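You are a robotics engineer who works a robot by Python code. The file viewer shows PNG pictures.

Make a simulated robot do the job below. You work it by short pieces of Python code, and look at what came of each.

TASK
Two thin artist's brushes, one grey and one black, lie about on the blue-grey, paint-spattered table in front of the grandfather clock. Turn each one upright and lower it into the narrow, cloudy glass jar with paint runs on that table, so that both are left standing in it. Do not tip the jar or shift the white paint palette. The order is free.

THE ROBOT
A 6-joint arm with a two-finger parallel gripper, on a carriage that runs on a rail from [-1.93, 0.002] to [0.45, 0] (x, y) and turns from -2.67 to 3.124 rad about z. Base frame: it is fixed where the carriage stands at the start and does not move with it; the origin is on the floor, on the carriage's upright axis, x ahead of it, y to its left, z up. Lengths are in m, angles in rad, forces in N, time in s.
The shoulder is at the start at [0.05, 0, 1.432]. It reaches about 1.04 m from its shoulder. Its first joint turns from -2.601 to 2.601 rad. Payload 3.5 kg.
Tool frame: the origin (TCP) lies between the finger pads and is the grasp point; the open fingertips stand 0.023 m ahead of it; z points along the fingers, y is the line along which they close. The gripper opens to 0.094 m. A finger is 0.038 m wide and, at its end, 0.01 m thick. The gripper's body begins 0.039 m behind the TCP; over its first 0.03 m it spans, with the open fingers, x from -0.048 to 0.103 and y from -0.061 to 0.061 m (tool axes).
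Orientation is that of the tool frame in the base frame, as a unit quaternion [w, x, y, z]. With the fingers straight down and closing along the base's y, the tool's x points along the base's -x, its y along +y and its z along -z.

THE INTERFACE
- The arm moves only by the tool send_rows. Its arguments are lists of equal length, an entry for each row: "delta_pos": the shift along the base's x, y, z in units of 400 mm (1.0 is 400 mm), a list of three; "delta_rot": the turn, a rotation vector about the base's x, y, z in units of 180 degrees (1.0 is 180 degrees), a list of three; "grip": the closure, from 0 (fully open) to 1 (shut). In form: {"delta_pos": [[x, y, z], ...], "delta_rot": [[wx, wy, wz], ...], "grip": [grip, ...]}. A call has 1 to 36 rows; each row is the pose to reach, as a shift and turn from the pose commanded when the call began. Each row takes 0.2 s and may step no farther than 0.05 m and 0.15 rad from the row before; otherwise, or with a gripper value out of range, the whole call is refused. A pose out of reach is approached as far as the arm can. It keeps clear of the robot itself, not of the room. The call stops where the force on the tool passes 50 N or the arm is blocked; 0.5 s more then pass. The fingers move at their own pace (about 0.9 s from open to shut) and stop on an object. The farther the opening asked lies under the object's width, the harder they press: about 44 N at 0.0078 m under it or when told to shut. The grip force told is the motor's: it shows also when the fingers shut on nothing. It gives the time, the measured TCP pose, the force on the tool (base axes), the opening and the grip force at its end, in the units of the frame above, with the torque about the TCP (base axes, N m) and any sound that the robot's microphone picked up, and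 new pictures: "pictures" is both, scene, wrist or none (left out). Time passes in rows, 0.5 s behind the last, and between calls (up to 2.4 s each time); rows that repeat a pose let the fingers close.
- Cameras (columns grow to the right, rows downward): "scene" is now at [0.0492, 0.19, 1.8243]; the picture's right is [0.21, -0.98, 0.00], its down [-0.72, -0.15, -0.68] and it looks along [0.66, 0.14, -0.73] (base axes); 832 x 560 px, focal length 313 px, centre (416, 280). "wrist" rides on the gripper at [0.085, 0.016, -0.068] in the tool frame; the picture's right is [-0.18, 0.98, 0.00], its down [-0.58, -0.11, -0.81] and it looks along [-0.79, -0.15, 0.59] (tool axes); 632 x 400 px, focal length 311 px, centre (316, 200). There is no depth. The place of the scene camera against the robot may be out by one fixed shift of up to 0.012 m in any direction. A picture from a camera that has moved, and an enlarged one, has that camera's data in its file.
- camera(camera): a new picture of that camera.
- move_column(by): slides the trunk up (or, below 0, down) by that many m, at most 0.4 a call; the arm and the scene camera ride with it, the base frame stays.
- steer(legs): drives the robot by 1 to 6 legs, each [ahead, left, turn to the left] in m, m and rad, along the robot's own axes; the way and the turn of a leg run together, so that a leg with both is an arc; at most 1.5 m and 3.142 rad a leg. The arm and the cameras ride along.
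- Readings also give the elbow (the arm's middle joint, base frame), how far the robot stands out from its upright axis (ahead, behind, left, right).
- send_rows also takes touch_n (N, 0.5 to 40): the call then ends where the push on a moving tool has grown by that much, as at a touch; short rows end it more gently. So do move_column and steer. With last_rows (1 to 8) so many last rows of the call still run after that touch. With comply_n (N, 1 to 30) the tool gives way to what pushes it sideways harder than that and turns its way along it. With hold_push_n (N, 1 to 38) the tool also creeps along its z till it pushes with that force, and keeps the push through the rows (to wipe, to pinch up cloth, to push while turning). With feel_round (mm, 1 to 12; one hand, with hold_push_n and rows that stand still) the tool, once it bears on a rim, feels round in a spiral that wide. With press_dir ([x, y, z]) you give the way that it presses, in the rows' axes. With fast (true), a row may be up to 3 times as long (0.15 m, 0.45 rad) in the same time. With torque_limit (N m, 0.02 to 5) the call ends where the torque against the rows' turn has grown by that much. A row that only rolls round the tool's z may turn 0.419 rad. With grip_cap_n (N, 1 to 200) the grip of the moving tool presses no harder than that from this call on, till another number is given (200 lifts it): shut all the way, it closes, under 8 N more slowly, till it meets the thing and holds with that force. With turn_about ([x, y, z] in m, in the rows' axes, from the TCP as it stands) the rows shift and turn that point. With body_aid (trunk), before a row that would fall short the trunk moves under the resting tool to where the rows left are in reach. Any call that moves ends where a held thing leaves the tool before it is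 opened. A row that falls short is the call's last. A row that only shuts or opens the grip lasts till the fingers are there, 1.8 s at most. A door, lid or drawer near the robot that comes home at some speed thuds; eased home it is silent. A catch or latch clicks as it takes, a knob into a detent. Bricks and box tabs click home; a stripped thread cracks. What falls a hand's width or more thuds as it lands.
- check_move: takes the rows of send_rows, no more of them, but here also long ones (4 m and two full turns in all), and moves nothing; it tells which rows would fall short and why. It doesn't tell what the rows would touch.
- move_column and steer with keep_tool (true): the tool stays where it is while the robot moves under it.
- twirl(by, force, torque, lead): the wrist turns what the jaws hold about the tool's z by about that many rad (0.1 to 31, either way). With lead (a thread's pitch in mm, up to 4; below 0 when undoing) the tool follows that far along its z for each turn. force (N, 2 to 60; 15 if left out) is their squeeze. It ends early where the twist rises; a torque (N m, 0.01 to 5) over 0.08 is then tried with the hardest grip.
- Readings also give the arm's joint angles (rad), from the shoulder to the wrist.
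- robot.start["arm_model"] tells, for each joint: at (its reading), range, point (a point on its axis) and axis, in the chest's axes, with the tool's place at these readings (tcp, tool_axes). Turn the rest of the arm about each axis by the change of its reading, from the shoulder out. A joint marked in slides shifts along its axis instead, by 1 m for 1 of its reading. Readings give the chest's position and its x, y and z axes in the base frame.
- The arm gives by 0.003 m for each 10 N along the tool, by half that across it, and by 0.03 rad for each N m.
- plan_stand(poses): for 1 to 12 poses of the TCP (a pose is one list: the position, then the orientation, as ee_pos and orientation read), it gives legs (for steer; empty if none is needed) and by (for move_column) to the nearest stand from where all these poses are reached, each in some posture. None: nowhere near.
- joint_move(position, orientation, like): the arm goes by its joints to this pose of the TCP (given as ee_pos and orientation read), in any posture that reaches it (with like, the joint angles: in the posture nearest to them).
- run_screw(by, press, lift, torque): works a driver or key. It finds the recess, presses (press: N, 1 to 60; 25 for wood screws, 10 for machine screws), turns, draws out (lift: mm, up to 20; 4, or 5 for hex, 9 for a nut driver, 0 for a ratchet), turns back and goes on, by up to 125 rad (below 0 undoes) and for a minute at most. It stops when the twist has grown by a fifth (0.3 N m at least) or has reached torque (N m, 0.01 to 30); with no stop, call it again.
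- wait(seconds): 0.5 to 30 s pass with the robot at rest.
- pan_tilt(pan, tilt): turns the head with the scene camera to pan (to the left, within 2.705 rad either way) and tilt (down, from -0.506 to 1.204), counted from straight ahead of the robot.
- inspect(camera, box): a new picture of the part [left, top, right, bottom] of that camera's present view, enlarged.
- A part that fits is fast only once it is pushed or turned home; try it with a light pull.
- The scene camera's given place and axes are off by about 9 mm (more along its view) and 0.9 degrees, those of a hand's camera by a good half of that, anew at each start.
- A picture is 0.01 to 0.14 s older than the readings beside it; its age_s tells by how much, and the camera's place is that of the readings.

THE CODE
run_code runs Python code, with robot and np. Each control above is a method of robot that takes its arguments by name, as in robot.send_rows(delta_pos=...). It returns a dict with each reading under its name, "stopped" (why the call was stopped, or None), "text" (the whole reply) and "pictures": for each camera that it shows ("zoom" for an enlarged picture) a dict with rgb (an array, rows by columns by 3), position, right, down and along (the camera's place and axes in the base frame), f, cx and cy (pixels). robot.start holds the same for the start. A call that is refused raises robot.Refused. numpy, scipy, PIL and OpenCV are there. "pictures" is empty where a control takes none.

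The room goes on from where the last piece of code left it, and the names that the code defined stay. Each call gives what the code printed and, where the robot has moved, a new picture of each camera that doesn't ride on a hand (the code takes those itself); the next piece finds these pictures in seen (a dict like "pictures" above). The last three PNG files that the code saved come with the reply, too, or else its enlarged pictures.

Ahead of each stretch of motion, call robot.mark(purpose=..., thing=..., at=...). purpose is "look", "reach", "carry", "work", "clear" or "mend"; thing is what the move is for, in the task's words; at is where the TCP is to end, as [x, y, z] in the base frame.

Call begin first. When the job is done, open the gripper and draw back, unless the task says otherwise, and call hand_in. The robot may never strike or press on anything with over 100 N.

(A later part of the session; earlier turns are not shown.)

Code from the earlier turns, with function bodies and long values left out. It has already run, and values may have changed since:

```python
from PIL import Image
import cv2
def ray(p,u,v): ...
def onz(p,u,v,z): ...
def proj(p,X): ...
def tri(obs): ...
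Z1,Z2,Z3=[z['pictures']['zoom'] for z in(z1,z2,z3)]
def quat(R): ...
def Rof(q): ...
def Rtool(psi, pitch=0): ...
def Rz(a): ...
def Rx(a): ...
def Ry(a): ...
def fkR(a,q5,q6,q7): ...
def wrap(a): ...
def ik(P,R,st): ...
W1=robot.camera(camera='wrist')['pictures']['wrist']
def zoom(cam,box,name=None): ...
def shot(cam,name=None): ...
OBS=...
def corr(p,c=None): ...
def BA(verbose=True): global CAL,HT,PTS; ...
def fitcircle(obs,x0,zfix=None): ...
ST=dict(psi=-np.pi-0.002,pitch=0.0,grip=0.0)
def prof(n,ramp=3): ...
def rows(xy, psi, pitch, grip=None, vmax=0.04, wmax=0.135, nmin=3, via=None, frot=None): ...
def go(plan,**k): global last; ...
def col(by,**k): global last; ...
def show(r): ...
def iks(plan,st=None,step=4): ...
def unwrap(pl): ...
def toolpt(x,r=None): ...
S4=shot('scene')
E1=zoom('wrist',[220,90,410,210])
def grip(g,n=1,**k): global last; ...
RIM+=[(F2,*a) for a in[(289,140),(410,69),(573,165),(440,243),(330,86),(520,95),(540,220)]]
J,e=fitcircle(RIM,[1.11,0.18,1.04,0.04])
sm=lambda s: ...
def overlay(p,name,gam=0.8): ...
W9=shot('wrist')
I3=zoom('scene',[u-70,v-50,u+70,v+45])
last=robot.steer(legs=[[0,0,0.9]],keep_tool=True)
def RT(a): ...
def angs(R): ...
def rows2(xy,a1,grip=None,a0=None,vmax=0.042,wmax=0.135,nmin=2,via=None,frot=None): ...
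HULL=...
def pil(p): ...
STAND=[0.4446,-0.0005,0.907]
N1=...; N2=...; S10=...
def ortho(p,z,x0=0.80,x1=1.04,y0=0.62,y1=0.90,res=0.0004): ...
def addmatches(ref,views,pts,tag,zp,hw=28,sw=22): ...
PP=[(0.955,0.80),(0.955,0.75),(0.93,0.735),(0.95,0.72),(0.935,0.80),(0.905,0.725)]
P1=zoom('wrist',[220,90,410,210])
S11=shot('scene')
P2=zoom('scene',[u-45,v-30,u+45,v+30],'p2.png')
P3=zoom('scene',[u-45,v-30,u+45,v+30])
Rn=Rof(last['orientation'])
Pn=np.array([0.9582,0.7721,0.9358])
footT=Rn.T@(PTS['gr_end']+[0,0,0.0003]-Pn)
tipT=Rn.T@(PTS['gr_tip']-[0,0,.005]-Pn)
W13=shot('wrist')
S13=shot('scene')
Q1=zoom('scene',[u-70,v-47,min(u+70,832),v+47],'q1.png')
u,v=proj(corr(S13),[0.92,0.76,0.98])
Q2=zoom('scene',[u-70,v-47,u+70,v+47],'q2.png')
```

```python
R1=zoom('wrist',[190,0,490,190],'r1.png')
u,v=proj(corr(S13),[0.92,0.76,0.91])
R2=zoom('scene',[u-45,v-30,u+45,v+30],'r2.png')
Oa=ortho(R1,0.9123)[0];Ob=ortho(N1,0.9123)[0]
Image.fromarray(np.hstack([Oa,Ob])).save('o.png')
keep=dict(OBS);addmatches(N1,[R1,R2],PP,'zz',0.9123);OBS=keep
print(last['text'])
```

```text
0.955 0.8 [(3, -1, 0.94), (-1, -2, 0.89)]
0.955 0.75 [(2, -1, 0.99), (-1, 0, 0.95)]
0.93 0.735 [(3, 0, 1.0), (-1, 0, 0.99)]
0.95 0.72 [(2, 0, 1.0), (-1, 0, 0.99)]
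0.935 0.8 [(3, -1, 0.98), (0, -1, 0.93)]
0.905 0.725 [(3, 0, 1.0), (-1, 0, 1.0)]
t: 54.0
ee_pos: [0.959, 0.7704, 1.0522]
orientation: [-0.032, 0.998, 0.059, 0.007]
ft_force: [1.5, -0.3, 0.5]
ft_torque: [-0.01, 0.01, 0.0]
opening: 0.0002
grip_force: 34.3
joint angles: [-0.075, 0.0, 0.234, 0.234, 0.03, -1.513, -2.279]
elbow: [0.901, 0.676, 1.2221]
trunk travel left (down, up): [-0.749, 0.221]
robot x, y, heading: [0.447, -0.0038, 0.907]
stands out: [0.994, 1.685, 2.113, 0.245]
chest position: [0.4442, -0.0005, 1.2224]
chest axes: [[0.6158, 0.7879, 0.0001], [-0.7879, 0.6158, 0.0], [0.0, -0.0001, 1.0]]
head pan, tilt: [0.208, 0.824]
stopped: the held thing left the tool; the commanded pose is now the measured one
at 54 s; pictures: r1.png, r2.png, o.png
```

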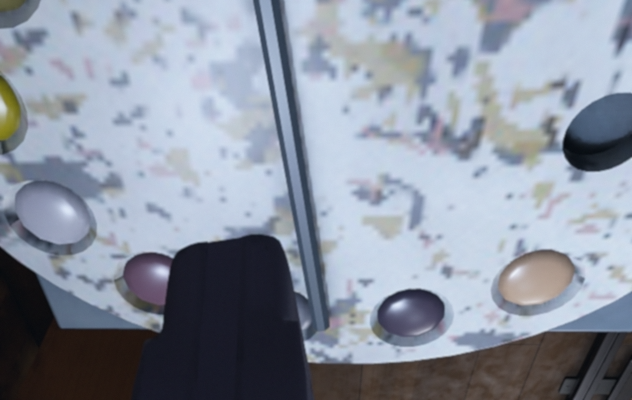

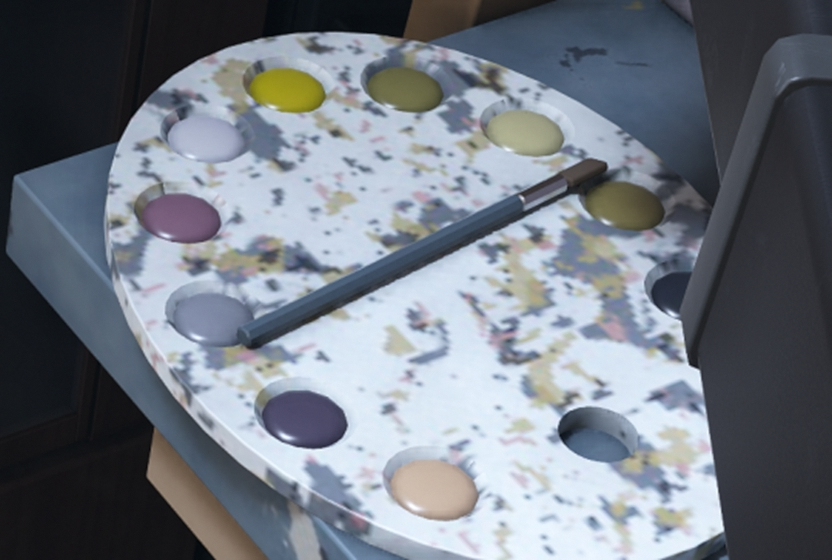

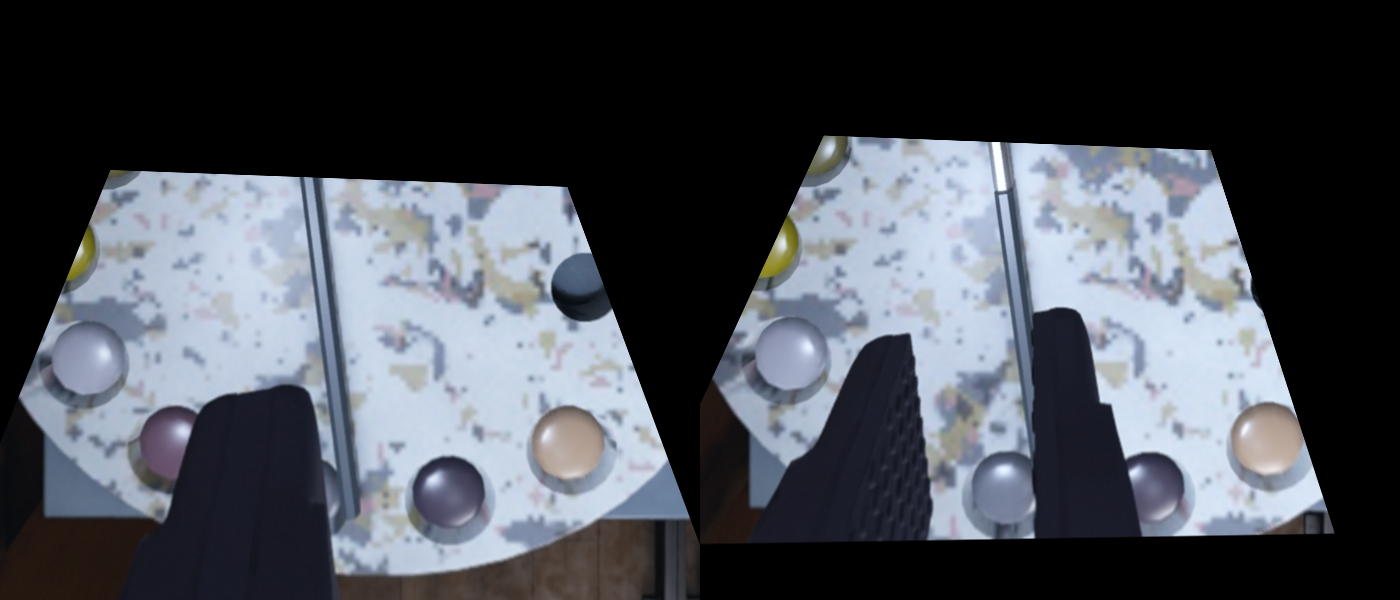

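```python
zb=0.9163
a_=onz(corr(R1),268.5,0,zb);b_=onz(corr(R1),320,328,zb)
print(a_,b_,onz(corr(R2),247,338,zb),onz(corr(R2),522,205,zb))
dG=(a_-b_)/np.linalg.norm(a_-b_);psiG=np.arctan2(dG[1],dG[0])
endG=(b_+onz(corr(R2),247,338,zb))/2
GG=endG+0.114*dG
aG=[psiG,0.0,np.radians(1.8)]
TG=GG-0.02*RT(aG)[:,2];print(psiG,endG,GG,TG)
ST['a']=angs(Rof(last['orientation']));print(ST['a'])
pl=rows2(TG,aG,grip=0.75,nmin=3)
iks(pl,STAND)
print(robot.check_move(**pl[0])['text'])
```

```text
[0.9706 0.7754 0.9163] [0.8381 0.7601 0.9163] [0.8417 0.7578 0.9163] [0.9751 0.7742 0.9163]
0.11498908281682212 [0.8399 0.7589 0.9163] [0.9532 0.772  0.9163] [0.9532 0.7714 0.9363]
[0.1175 0.0177 0.0631]
0 [0.959  0.7704 1.0522] {'q1': -0.074, 'r': 0.8667, 'zw': 1.2238, 'q5': 0.028, 'q6': -1.511, 'q7': -2.279}
3 [0.9532 0.7714 1.0519] {'q1': -0.082, 'r': 0.8704, 'zw': 1.2238, 'q5': 0.02, 'q6': -1.547, 'q7': -2.268}
every row is in reach
at 54 s; pictures: scene
```

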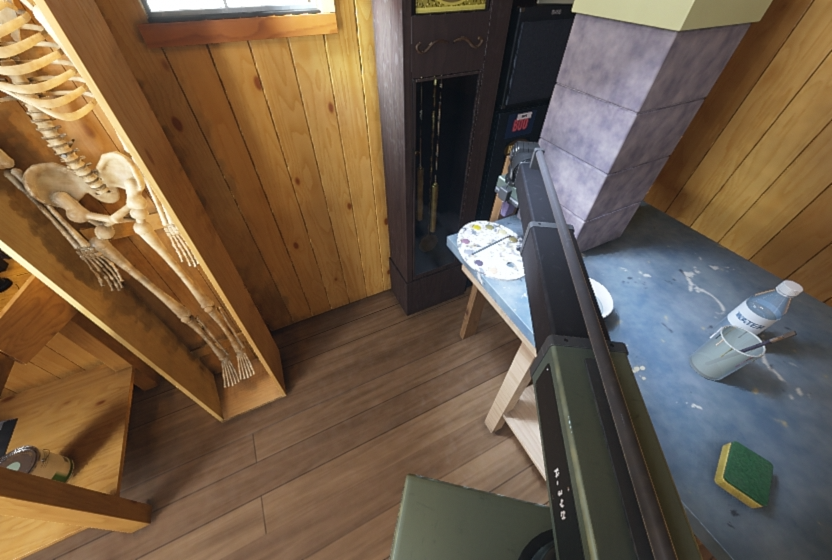

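```python
GG=endG+0.112*dG; aG=[psiG,0.0,np.radians(2.0)]; TG=GG-0.02*RT(aG)[:,2]
robot.mark(purpose='mend',thing='grey brush',at=[float(x) for x in TG])
pl=rows2(TG,aG,grip=0.75,nmin=3);pl[0]['grip']=[0.75]*3
go(pl,grip_cap_n=200)
col(-0.1175,touch_n=2.5)
W14=shot('wrist');Image.fromarray((255*(W14['rgb']/255.)**0.7).astype(np.uint8)).save('w14.png')
u,v=proj(corr(S11),[0.93,0.77,0.92])
P5=zoom('scene',[u-45,v-30,u+45,v+30],'p5.png')
g=lambda p:cv2.cvtColor(p['rgb'][90:330,40:340],cv2.COLOR_RGB2GRAY).astype(np.float32)
win=cv2.createHanningWindow((300,240),cv2.CV_32F)
print(cv2.phaseCorrelate(g(P2),g(P3),win),cv2.phaseCorrelate(g(P3),g(P5),win))
Image.fromarray(P5['rgb'][200:360,350:590]).resize((960,640),Image.BICUBIC).save('p6.png')
```

```text
t: 54.8 | ee_pos: [0.9517, 0.7722, 1.0525] | orientation: [-0.018, 0.998, 0.059, -0.002] | ft_force: [-0.2, -0.5, 0.4] | ft_torque: [0.02, -0.01, 0.01] | opening: 0.024 | grip_force: 0.0 | joint angles: [-0.082, 0.0, 0.236, 0.236, 0.026, -1.541, -2.271] | joints allow a turn about the tool's z of: [5.236, -0.698] | trunk travel left (down, up): [-0.749, 0.221] | robot x, y, heading: [0.447, -0.0038, 0.907] | chest position: [0.4442, -0.0004, 1.2225] | STOPPED None
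t: 62.6 | ee_pos: [0.9515, 0.7721, 0.9347] | orientation: [-0.018, 0.998, 0.059, -0.002] | ft_force: [-0.3, 0.4, 0.0] | ft_torque: [0.0, 0.04, -0.01] | opening: 0.024 | grip_force: 0.1 | joint angles: [-0.082, 0.0, 0.236, 0.236, 0.026, -1.543, -2.271] | trunk travel left (down, up): [-0.632, 0.338] | robot x, y, heading: [0.447, -0.0038, 0.907] | chest position: [0.4449, -0.0001, 1.1076] | STOPPED None
((0.5412667522691379, -2.3827154117730345), 1.0024693739149306) ((-0.04972437491196047, 0.8151880495188522), 0.9930898848639594)
at 63 s; pictures: scene, w14.png, p5.png, p6.png
```

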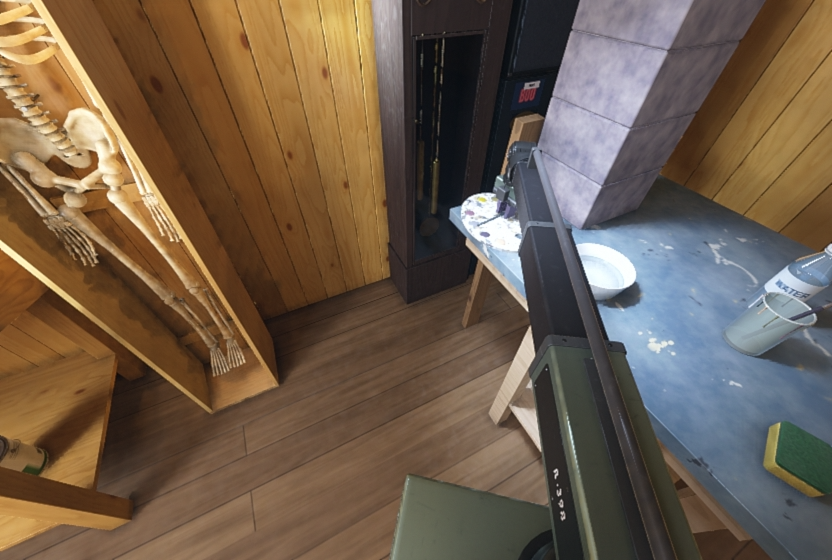

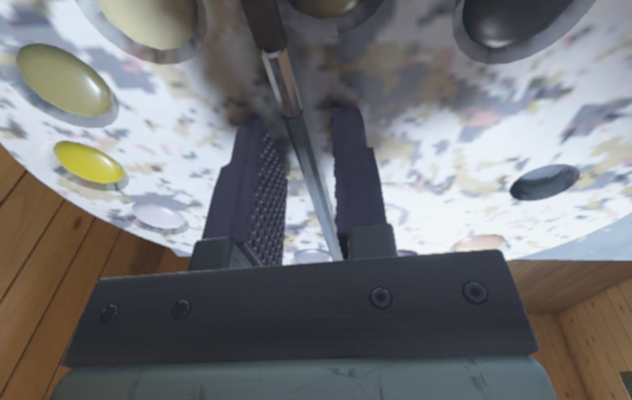

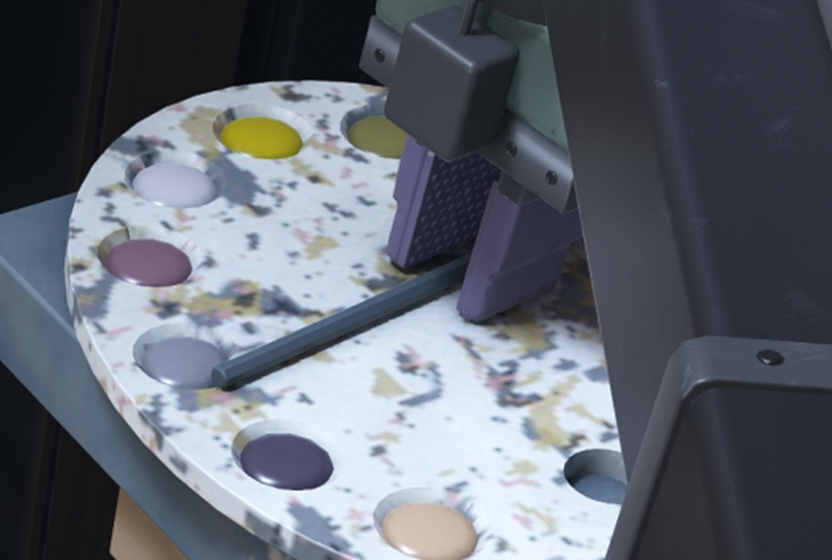

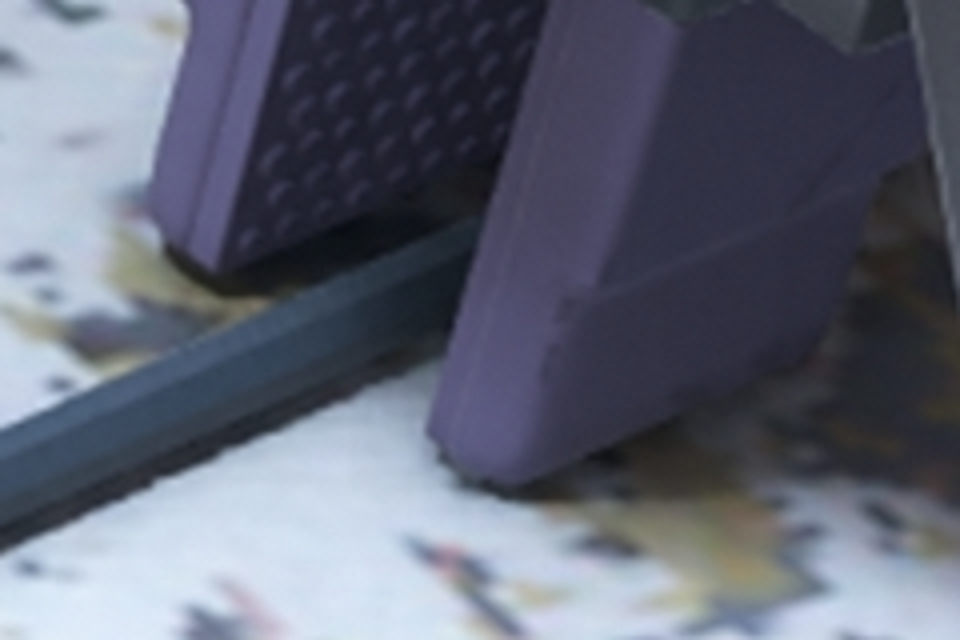

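```python
col(-0.0011)
P6=zoom('scene',[u-45,v-30,u+45,v+30])
Image.fromarray(P6['rgb'][200:360,350:590]).resize((960,640),Image.BICUBIC).save('p6.png')
if last['ft_force'][2]<2.0:
    grip(1.0)
    W15=shot('wrist');Image.fromarray((255*(W15['rgb']/255.)**0.7).astype(np.uint8)).save('w15.png')
    P7=zoom('scene',[u-45,v-30,u+45,v+30],'p7.png')
    print(cv2.phaseCorrelate(g(P6),g(P7),win))
```

```text
t: 63.2 | ee_pos: [0.9515, 0.7727, 0.9347] | orientation: [-0.018, 0.998, 0.059, -0.001] | ft_force: [0.9, 1.7, 5.3] | ft_torque: [-0.09, -0.07, 0.0] | opening: 0.0238 | grip_force: 0.2 | joint angles: [-0.082, 0.0, 0.236, 0.236, 0.024, -1.543, -2.271] | trunk travel left (down, up): [-0.63, 0.34] | robot x, y, heading: [0.447, -0.0038, 0.907] | chest position: [0.4448, -0.0008, 1.1057] | STOPPED None
at 63 s; pictures: scene, p6.png
```

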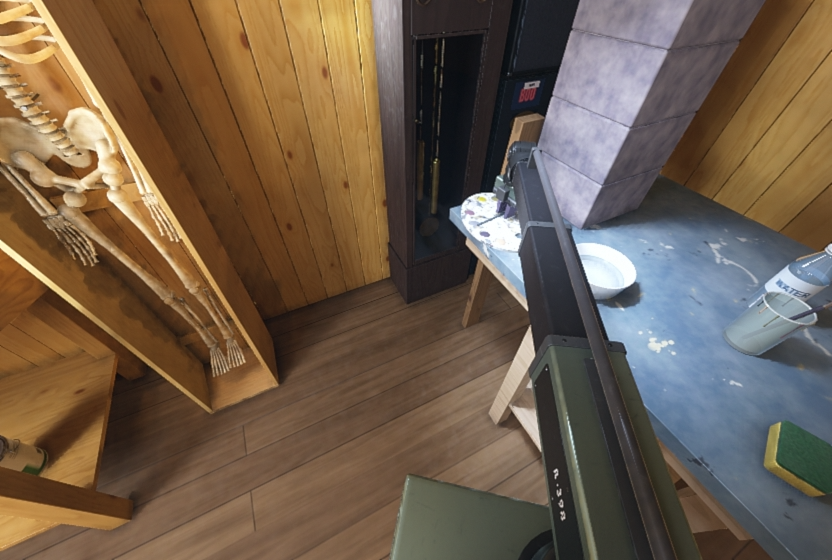

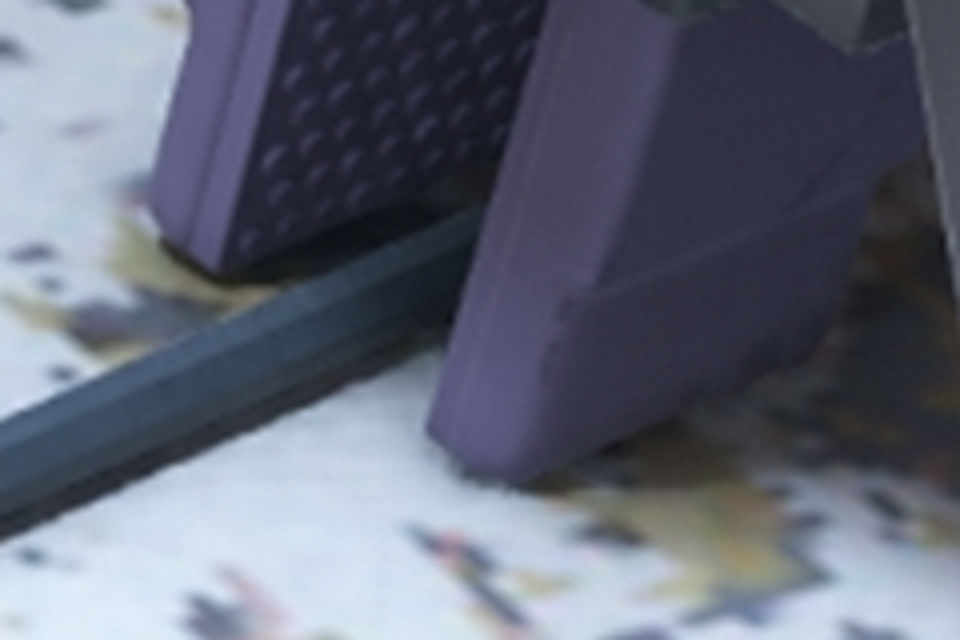

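```python
try: col(0.0004)
except robot.Refused as ex: print('refused',ex)
P6b=zoom('scene',[u-45,v-30,u+45,v+30])
print(cv2.phaseCorrelate(g(P5),g(P6),win),cv2.phaseCorrelate(g(P6),g(P6b),win))
Image.fromarray(P6b['rgb'][200:360,350:590]).resize((960,640),Image.BICUBIC).save('p6.png')
if last['ft_force'][2]<0.8:
    grip(1.0)
    W15=shot('wrist');Image.fromarray((255*(W15['rgb']/255.)**0.7).astype(np.uint8)).save('w15.png')
    P7=zoom('scene',[u-45,v-30,u+45,v+30],'p7.png')
    print(cv2.phaseCorrelate(g(P6b),g(P7),win))
```

```text
t: 63.6 | ee_pos: [0.9515, 0.7728, 0.9347] | orientation: [-0.018, 0.998, 0.06, -0.001] | ft_force: [1.8, 2.2, 6.6] | ft_torque: [-0.15, -0.08, 0.03] | opening: 0.0238 | grip_force: 0.1 | joint angles: [-0.082, 0.0, 0.236, 0.236, 0.023, -1.545, -2.271] | trunk travel left (down, up): [-0.631, 0.339] | robot x, y, heading: [0.447, -0.0038, 0.907] | chest position: [0.4448, -0.0008, 1.1057] | STOPPED None
((0.5467863440843814, -2.432769247758827), 1.0246871394051447) ((0.013615517366332597, -0.5469257717570315), 0.9572931501600478)
at 64 s; pictures: scene, p6.png
```

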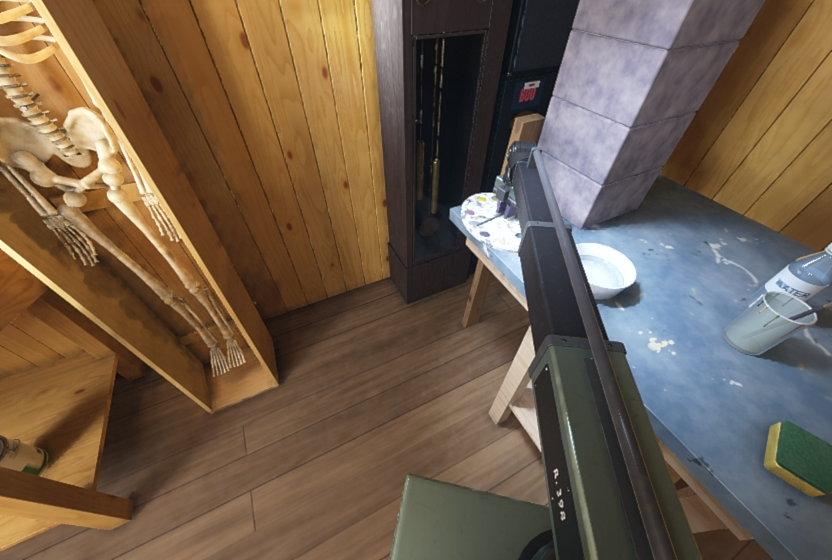

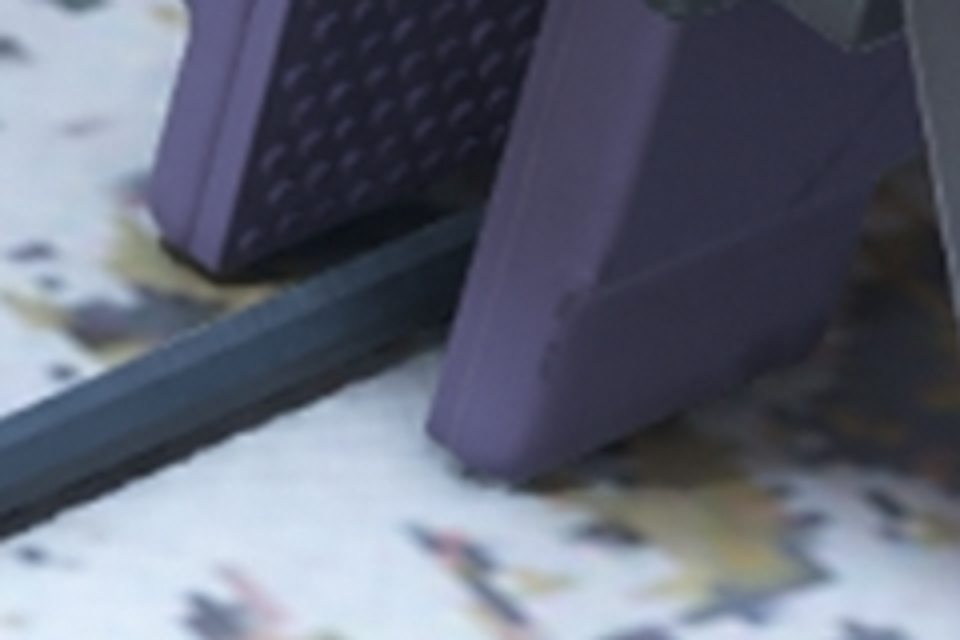

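```python
P6c=zoom('scene',[u-45,v-30,u+45,v+30]);print('now',cv2.phaseCorrelate(g(P5),g(P6c),win))
col(0.0007)
P6b=zoom('scene',[u-45,v-30,u+45,v+30])
print(cv2.phaseCorrelate(g(P5),g(P6b),win))
Image.fromarray(P6b['rgb'][200:360,350:590]).resize((960,640),Image.BICUBIC).save('p6.png')
```

```text
now ((0.6055436141099051, -2.9026176882206016), 0.9823709055582682)
t: 64.1 | ee_pos: [0.9515, 0.7728, 0.9347] | orientation: [-0.018, 0.998, 0.06, -0.001] | ft_force: [1.4, 0.9, 6.9] | ft_torque: [-0.1, -0.03, -0.03] | opening: 0.0238 | grip_force: 0.1 | joint angles: [-0.084, 0.0, 0.236, 0.236, 0.023, -1.545, -2.271] | trunk travel left (down, up): [-0.632, 0.338] | robot x, y, heading: [0.447, -0.0038, 0.907] | chest position: [0.4448, -0.0008, 1.1056] | STOPPED None
((0.5998551763318574, -2.9966059144758646), 0.9722104070451525)
at 64 s; pictures: scene, p6.png
```

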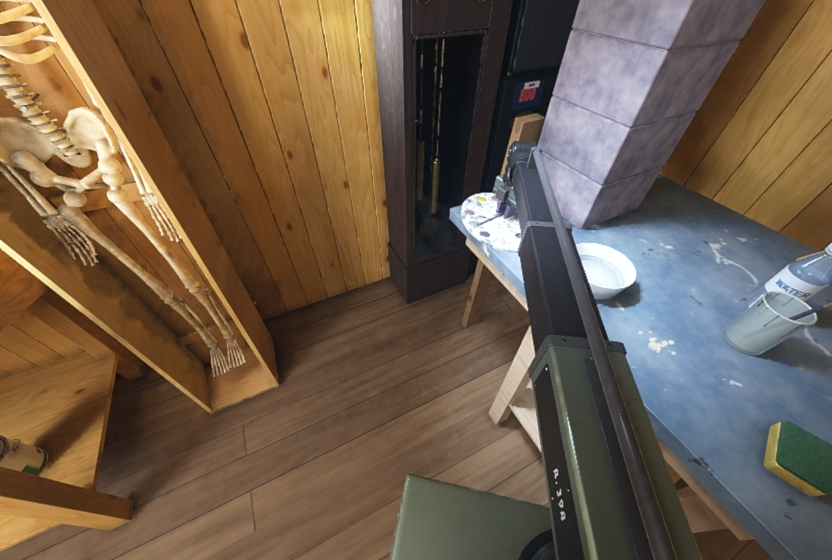

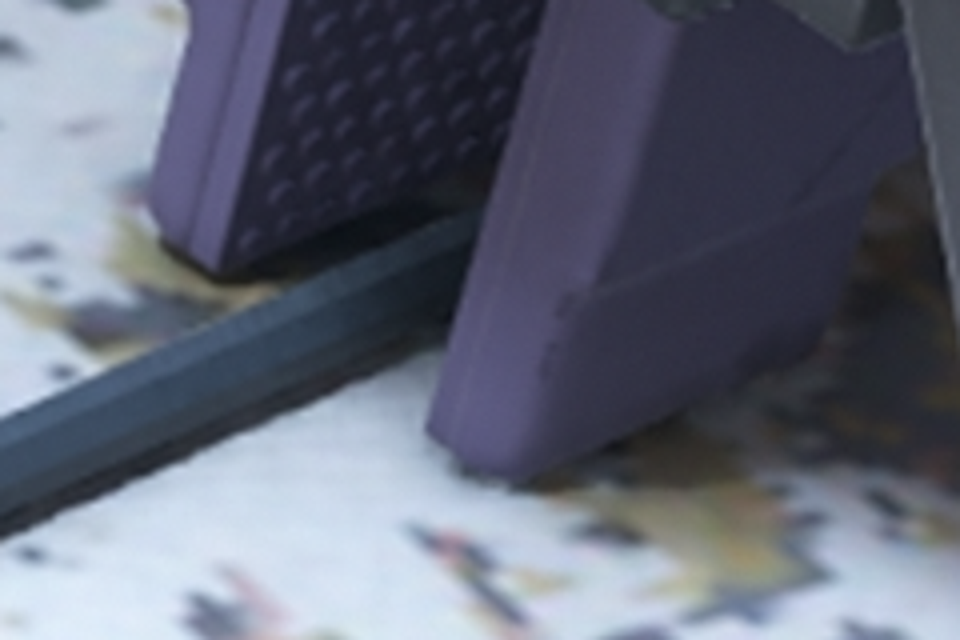

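```python
def fullpix(z,S,uv):
    o,dd=ray(z,*uv); return proj(S,S['position']+dd)
def dz_between(za,Sa,zb_,Sb):
    global OBS
    keep=dict(OBS); 
    import io,contextlib
    with contextlib.redirect_stdout(io.StringIO()):
        addmatches(za,[zb_,zb_],[(0.905,0.725),(0.89,0.735),(0.87,0.81),(0.88,0.70),(0.91,0.85),(0.925,0.715)],'zz',0.9123)
    ob=[OBS[k] for k in OBS if k.startswith('zz')];OBS=keep
    out=[]
    for o_ in ob:
        ua=fullpix(za,Sa,o_[0][1:]);ub=fullpix(zb_,Sb,o_[1][1:])
        q=corr(Sa);X=onz(q,*ua,0.9123);o,dd=ray(q,*ub)
        rho=np.linalg.norm(X[:2]-o[:2]);out.append(0.9123-dd[2]/np.linalg.norm(dd[:2])*rho-o[2])
    return np.array(out)*1000
print('asked -83',dz_between(N2,S10,P2,S11))
print('asked -117.5',dz_between(R2,S13,P5,S11))
print('asked -1',dz_between(P2,S11,P3,S11))
print('P5->now',dz_between(P5,S11,P6b,S11))
print(S11['along'],S13['along'],S10['along'],P5['along'],P2['along'])
```

```text
asked -83 [-82.8064 -82.805  -82.7947 -82.8117 -82.7863 -82.808 ]
asked -117.5 [-116.3414 -116.3364 -116.1666 -116.3266 -116.3642 -116.3488]
asked -1 [-1.0603 -1.0569 -1.0529 -1.0549 -0.8956 -1.0647]
P5->now [-2.0533 -2.0541 -2.0285 -2.0712 -2.0053 -2.0503]
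[ 0.2983  0.61   -0.7341] [ 0.2984  0.61   -0.7341] [ 0.2983  0.6099 -0.7342] [ 0.2983  0.61   -0.7341] [ 0.2983  0.61   -0.7341]
at 64 s; pictures: none, as the robot has not moved
```

```python
def lk(a,b):
    ga=cv2.cvtColor(a['rgb'],cv2.COLOR_RGB2GRAY);gb=cv2.cvtColor(b['rgb'],cv2.COLOR_RGB2GRAY)
    pts=np.float32([[400,380],[250,310],[480,370],[290,460],[250,140],[150,260],[450,520]]).reshape(-1,1,2)
    q,_,_=cv2.calcOpticalFlowPyrLK(ga,gb,pts,None,winSize=(41,41));return np.median((q-pts)[:,0],axis=0)
print(lk(P2,P3),lk(P5,P6),lk(P5,P6b))
col(0.001)
P6d=zoom('scene',[u-45,v-30,u+45,v+30])
print(lk(P6b,P6d))
Image.fromarray(P6d['rgb'][200:360,350:590]).resize((960,640),Image.BICUBIC).save('p6.png')
```

```text
[ 0.4971 -2.6381] [ 0.5758 -2.8037] [ 0.546  -3.2167]
t: 64.6 | ee_pos: [0.9514, 0.7722, 0.9356] | orientation: [-0.018, 0.998, 0.059, -0.002] | ft_force: [0.5, 0.0, 0.6] | ft_torque: [0.01, 0.01, 0.01] | opening: 0.0241 | grip_force: 0.0 | joint angles: [-0.082, 0.0, 0.236, 0.236, 0.024, -1.543, -2.271] | trunk travel left (down, up): [-0.633, 0.337] | robot x, y, heading: [0.447, -0.0038, 0.907] | chest position: [0.4452, -0.0008, 1.1066] | STOPPED None
[-0.5971  2.8713]
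at 65 s; pictures: scene, p6.png
```

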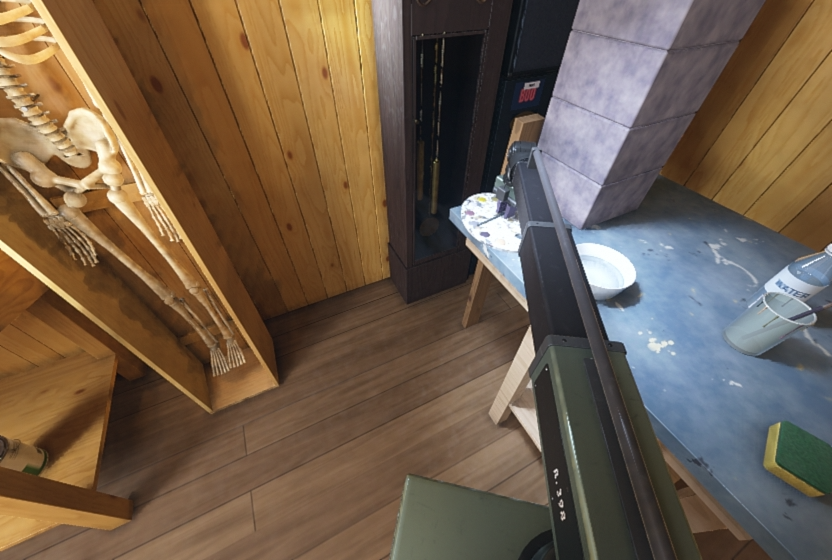

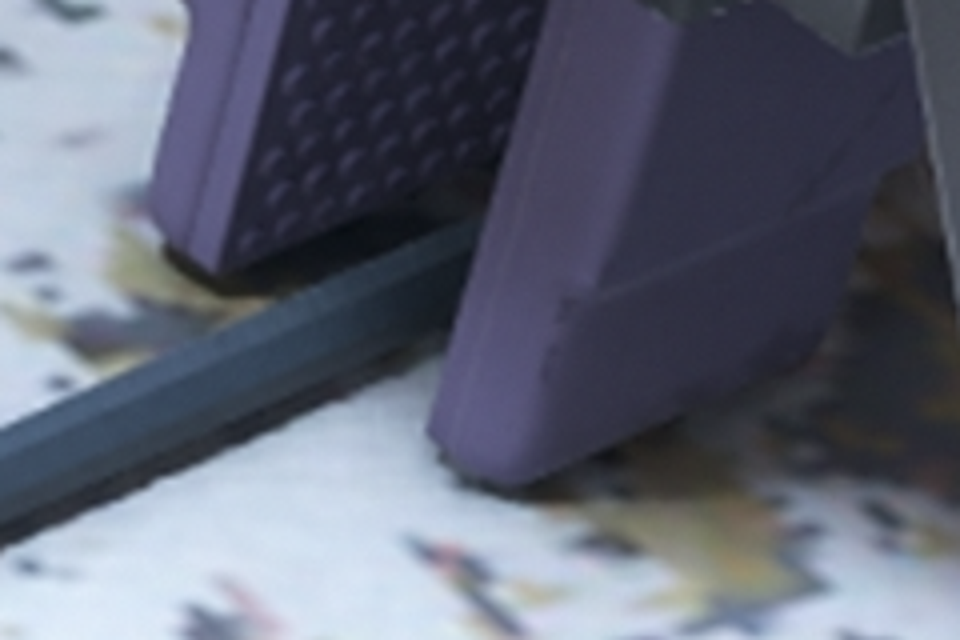

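```python
grip(1.0)
W15=shot('wrist');Image.fromarray((255*(W15['rgb']/255.)**0.7).astype(np.uint8)).save('w15.png')
P7=zoom('scene',[u-45,v-30,u+45,v+30],'p7.png')
print(lk(P6d,P7))
Image.fromarray(P7['rgb'][200:360,350:590]).resize((960,640),Image.BICUBIC).save('p8.png')
```

```text
t: 65.6 | ee_pos: [0.9534, 0.7723, 0.9355] | orientation: [-0.019, 0.998, 0.059, -0.002] | ft_force: [-0.8, 0.0, 0.9] | mean force: [-0.11, -0.07, -0.16] | ft_torque: [0.02, 0.04, -0.01] | opening: 0.0061 | grip_force: 43.5 | joint angles: [-0.082, 0.0, 0.236, 0.236, 0.024, -1.543, -2.271] | joints allow a turn about the tool's z of: [5.236, -0.698] | trunk travel left (down, up): [-0.633, 0.337] | robot x, y, heading: [0.447, -0.0038, 0.907] | chest position: [0.4453, -0.0018, 1.1091] | STOPPED None
[-0.1582  2.0866]
at 66 s; pictures: scene, w15.png, p7.png, p8.png
```

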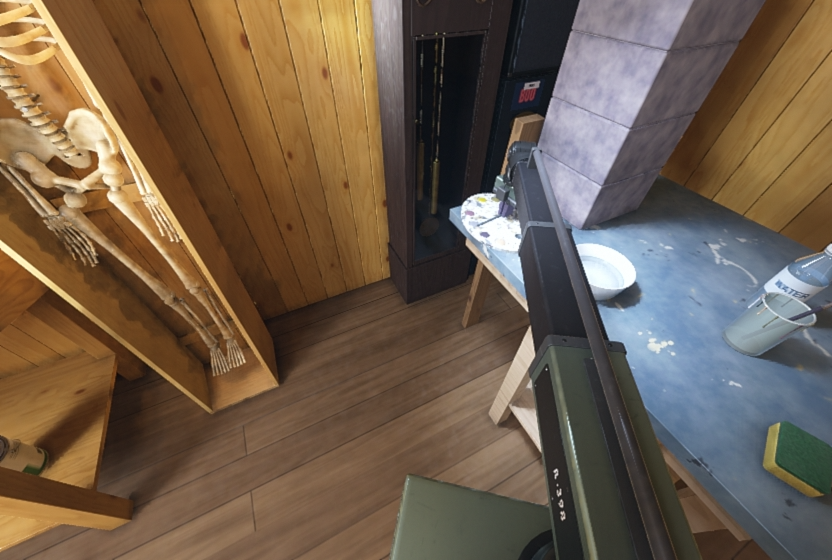

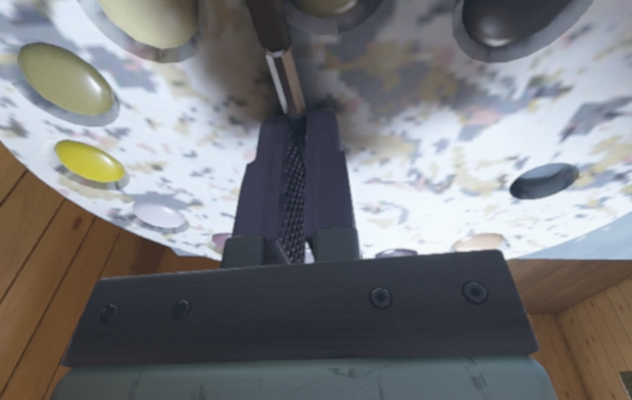

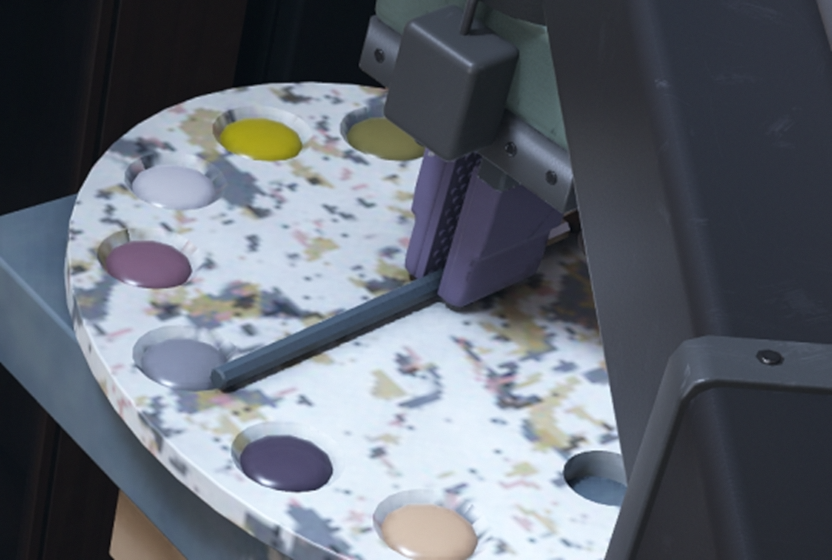

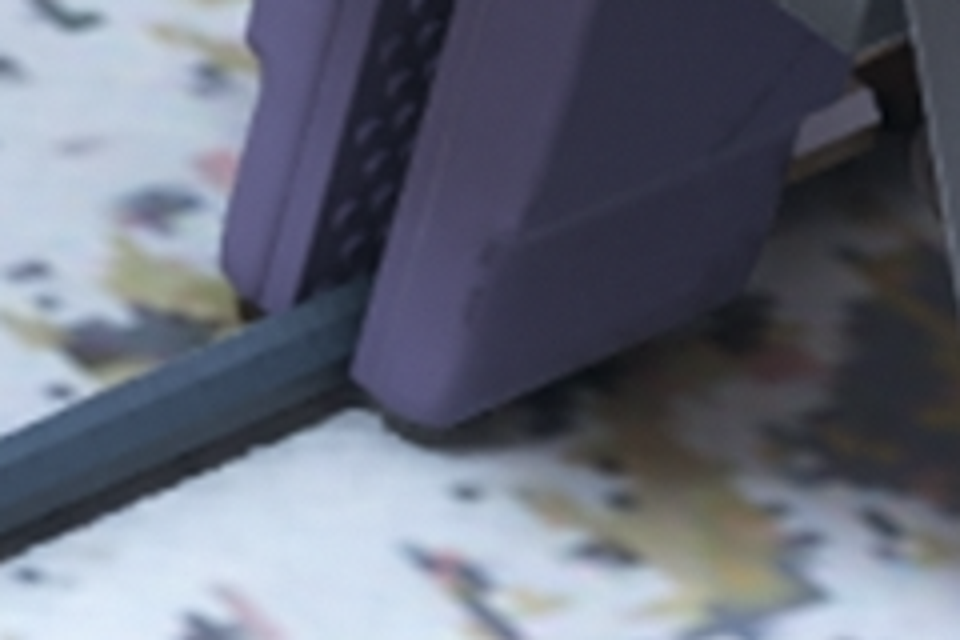

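```python
Rn=Rof(last['orientation']);Pn=np.array([0.9520,0.7723,0.9360])
footT=Rn.T@(endG-Pn);tipT=Rn.T@(endG+0.175*dG-Pn);print(footT,tipT);footT[1]=tipT[1]=0
robot.mark(purpose='carry',thing='grey brush',at=[1.133,0.19,1.043])
col(0.015)
P8=zoom('scene',[u-45,v-30,u+45,v+30],'p8.png')
W16=shot('wrist');Image.fromarray((255*(W16['rgb']/255.)**0.7).astype(np.uint8)).save('w16.png')
```

```text
[-0.1128  0.0009  0.0199] [0.0622 0.0014 0.0196]
t: 66.3 | ee_pos: [0.9513, 0.7726, 0.9503] | orientation: [-0.019, 0.998, 0.059, -0.002] | ft_force: [-0.2, 0.3, -0.6] | ft_torque: [0.05, -0.05, 0.01] | opening: 0.0061 | grip_force: 44.4 | joint angles: [-0.082, 0.0, 0.236, 0.236, 0.024, -1.543, -2.271] | trunk travel left (down, up): [-0.648, 0.322] | robot x, y, heading: [0.447, -0.0038, 0.907] | chest position: [0.445, -0.0017, 1.1246] | STOPPED None
at 66 s; pictures: scene, p8.png, w16.png
```

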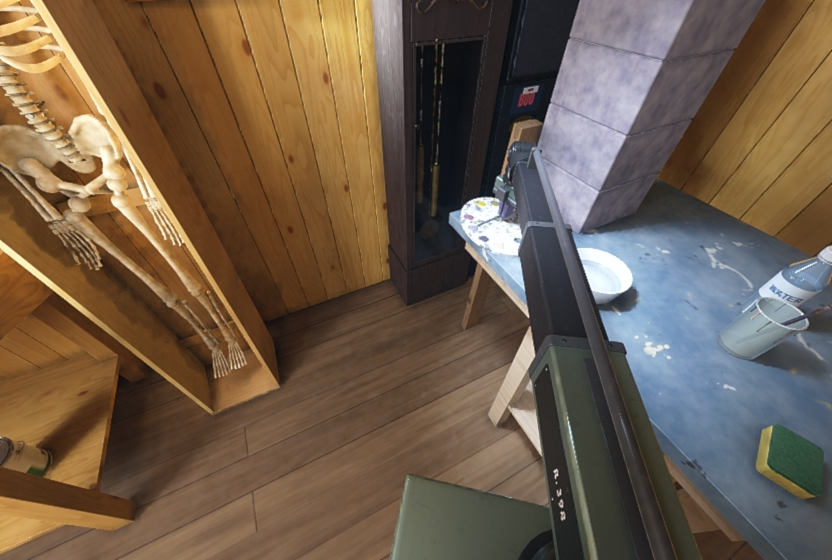

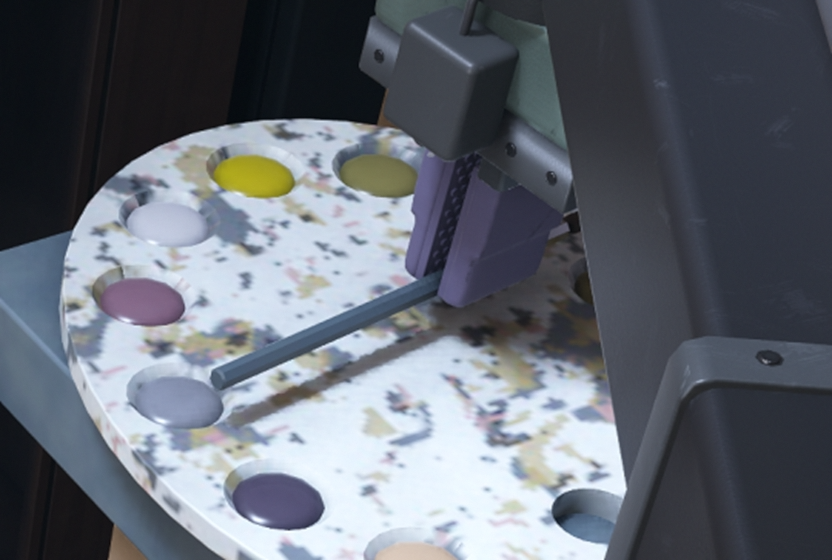

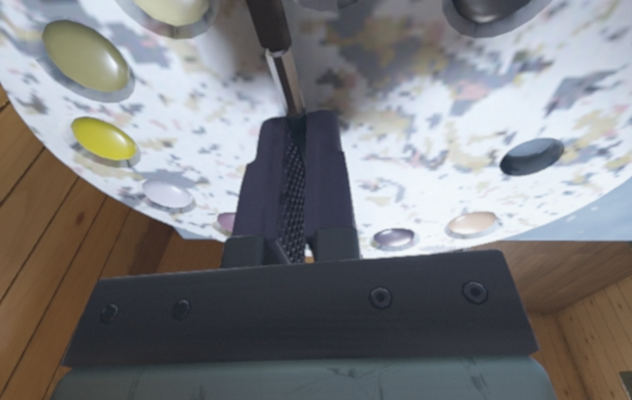

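```python
RIM+=[(Q1,*a) for a in[(348,185),(400,145),(615,295),(560,334),(520,178),(420,282)]]
J,e_=fitcircle(RIM,[1.11,0.18,1.04,0.04]);print(J,e_,HT)
bf=tri([(corr(Q1),262,374),(corr(I3),386,466)]);bt=tri([(corr(Q1),794,190),(corr(I3),556,86)]);print(bf,bt)
bf,bt=bf[0],bt[0]
BW=[(Z1,*a) for a in[(301,285),(355,250),(409,285),(355,321)]]+[(S4,*a) for a in[(312,270),(348,246),(381,266),(345,293)]]+[(W1,*a) for a in[(314,165),(408,155),(362,193)]]
print('bowl',fitcircle(BW,[0.97,0.45,0.96,0.08]))
psi2=-0.6;aJ=[psi2,np.radians(85),0];hd=np.array([np.cos(psi2),np.sin(psi2)]);lf=np.array([-hd[1],hd[0]])
TJ=J[:2]+hd*(0.003-0.020)+lf*0.015
pl=rows2(TJ,aJ,via=[0.83,0.56],vmax=0.036)
lift=0.095
for P,R in zip(pl[2],pl[3]):
    P=P+[0,0,lift];f=P+R@footT;t=P+R@tipT
    print(P,'foot',f,'r',round(np.linalg.norm(f[:2]-J[:2]),3),'pillar',round(min(pil(h) for h in P+np.vstack([HULL,tipT])@R.T),3))
print(robot.check_move(**pl[0])['text'])
# clearance to the black brush on the way down
R=RT(aJ);ts=np.linspace(0,1,60)[:,None];BB=bf+ts*(bt-bf)
for z in(1.15,1.1,1.07,1.044,1.026):
    Gs=np.r_[TJ,z]+(footT+ts*(tipT-footT))@R.T
    print(z,Gs[0],np.linalg.norm(Gs[:,None]-BB[None],axis=2).min(),np.linalg.norm(Gs[0,:2]-J[:2]))
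```

```text
[1.1396 0.1691 1.0223 0.0407] 0.001728427752823905 0.9020329759648829
(array([1.1024, 0.1725, 0.9424]), [np.float64(0.0004927509937757565), np.float64(0.0004927509937756623)]) (array([1.1749, 0.1309, 1.081 ]), [np.float64(0.00021242748740010444), np.float64(0.00021242748740011365)])
bowl (array([0.9822, 0.4479, 0.9622, 0.0798]), np.float64(0.0033465081769667726))
[0.9513 0.7726 1.0453] foot [0.8391 0.7603 1.0254] r 0.663 pillar 0.057
[0.9515 0.7681 1.0453] foot [0.8396 0.7568 1.0236] r 0.66 pillar 0.058
[0.9521 0.759  1.0455] foot [0.8408 0.7496 1.02  ] r 0.653 pillar 0.06
[0.9536 0.7449 1.0462] foot [0.8436 0.7382 1.015 ] r 0.642 pillar 0.062
[0.9566 0.7251 1.0477] foot [0.8487 0.7221 1.0092] r 0.625 pillar 0.064
[0.9606 0.7043 1.05  ] foot [0.8555 0.7048 1.0043] r 0.606 pillar 0.066
[0.9655 0.6825 1.0531] foot [0.8638 0.6863 1.0004] r 0.586 pillar 0.065
[0.9713 0.6597 1.0569] foot [0.8735 0.6665 0.9975] r 0.564 pillar 0.062
[0.9778 0.636  1.0615] foot [0.8845 0.6455 0.9956] r 0.54 pillar 0.059
[0.985  0.6114 1.0668] foot [0.8967 0.6233 0.9947] r 0.515 pillar 0.056
[0.9928 0.5858 1.0727] foot [0.91   0.5998 0.9948] r 0.488 pillar 0.053
[1.0012 0.5595 1.0793] foot [0.9242 0.575  0.9959] r 0.46 pillar 0.051
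[1.0101 0.5324 1.0866] foot [0.9392 0.5491 0.9981] r 0.43 pillar 0.06
[1.0193 0.5047 1.0944] foot [0.955  0.522  1.0012] r 0.398 pillar 0.08
[1.029  0.4763 1.1028] foot [0.9714 0.4939 1.0053] r 0.366 pillar 0.103
[1.0389 0.4474 1.1117] foot [0.9883 0.4646 1.0104] r 0.332 pillar 0.129
[1.0492 0.418  1.1211] foot [1.0056 0.4344 1.0164] r 0.297 pillar 0.156
[1.0597 0.3882 1.1309] foot [1.0233 0.4033 1.0233] r 0.261 pillar 0.178
[1.0705 0.3581 1.1411] foot [1.0413 0.3714 1.0311] r 0.225 pillar 0.199
[1.0815 0.3278 1.1517] foot [1.0594 0.3387 1.0398] r 0.188 pillar 0.221
[1.0927 0.2974 1.1626] foot [1.0777 0.3054 1.0492] r 0.15 pillar 0.238
[1.1042 0.2669 1.1737] foot [1.0961 0.2716 1.0595] r 0.111 pillar 0.259
[1.1159 0.2365 1.185 ] foot [1.1146 0.2374 1.0704] r 0.073 pillar 0.282
[1.1249 0.2137 1.1936] foot [1.1284 0.2115 1.0791] r 0.044 pillar 0.301
[1.131  0.1986 1.1993] foot [1.1377 0.1941 1.085 ] r 0.025 pillar 0.314
[1.134  0.1911 1.2022] foot [1.1423 0.1855 1.0881] r 0.017 pillar 0.321
every row is in reach
1.15 [1.1423 0.1855 1.0359] 0.039388768908186975 0.016566131286490995
1.1 [1.1423 0.1855 0.9859] 0.031055189076895542 0.016566131286490995
1.07 [1.1423 0.1855 0.9559] 0.030818459717093263 0.016566131286490995
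1.044 [1.1423 0.1855 0.9299] 0.030626632385451484 0.016566131286490995
1.026 [1.1423 0.1855 0.9119] 0.030473823879403075 0.016566131286490995
at 66 s; pictures: scene
```

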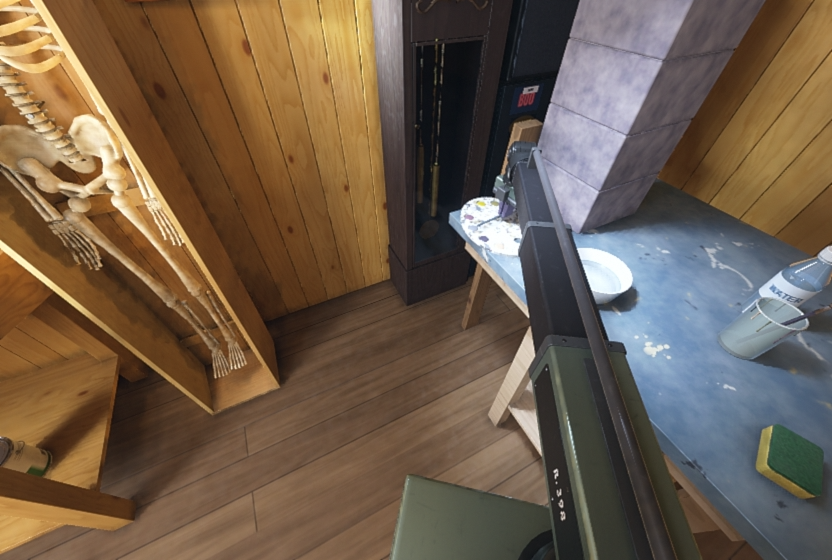

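```python
print(onz(corr(Q1),262,374,0.914),onz(corr(I3),386,466,0.914),tri([(corr(Q1),794,190),(corr(W9),299,8)]))
bf=onz(corr(Q1),262,374,0.914);BB=bf+ts*(bt-bf)
gaps=[]
for z in(1.15,1.1,1.07,1.044,1.026):
    Gs=np.r_[TJ,z]+(footT+ts*(tipT-footT))@R.T
    gaps.append(np.linalg.norm(Gs[:,None]-BB[None],axis=2).min())
print(gaps)
if min(gaps)>0.012:
    robot.mark(purpose='carry',thing='grey brush',at=[float(TJ[0]),float(TJ[1]),1.044])
    col(0.095)
    if last['opening']>0.005 and not last['stopped']:
        go(rows2(TJ,aJ,via=[0.83,0.56],vmax=0.036))
    W17=shot('wrist');overlay(W17,'w17.png')
    S17=shot('scene')
    T1=zoom('scene',[650,240,832,390]);overlay(T1,'t1.png')
    print(proj(corr(T1),toolpt(footT)))
```

```text
[1.136  0.1733 0.914 ] [1.1355 0.1715 0.914 ] (array([1.1799, 0.1308, 1.077 ]), [np.float64(0.0008464440842625866), np.float64(0.0008464440842625366)])
[np.float64(0.04597490948794082), np.float64(0.030673316016116895), np.float64(0.0221848967797873), np.float64(0.016088255319462525), np.float64(0.013643923128229148)]
t: 68.0 | ee_pos: [0.952, 0.7722, 1.0449] | orientation: [-0.019, 0.998, 0.059, -0.002] | ft_force: [0.4, -0.1, 0.6] | ft_torque: [-0.02, 0.0, 0.04] | opening: 0.0061 | grip_force: 43.9 | joint angles: [-0.082, 0.0, 0.236, 0.236, 0.024, -1.543, -2.271] | trunk travel left (down, up): [-0.743, 0.227] | robot x, y, heading: [0.447, -0.0038, 0.907] | chest position: [0.4442, -0.0012, 1.217] | STOPPED None
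t: 72.3 | ee_pos: [1.0781, 0.3376, 1.1486] | orientation: [0.117, 0.816, -0.18, 0.537] | ft_force: [0.1, -0.4, 0.6] | ft_torque: [-0.02, 0.0, 0.01] | opening: 0.0061 | grip_force: 44.0 | joint angles: [0.236, 0.0, 0.094, 0.094, -1.119, -1.143, -1.766] | out of reach, approached as far as the arm can: row 19 (row 19: the arm can't take that pose from this posture; short by 0.012 m and 0.017 rad) | joints allow a turn about the tool's z of: [4.712, -1.222] | trunk travel left (down, up): [-0.743, 0.227] | robot x, y, heading: [0.447, -0.0038, 0.907] | chest position: [0.4441, -0.001, 1.2169] | STOPPED None
[147.6264 193.0144]
at 72 s; pictures: scene, w17.png, t1.png
```

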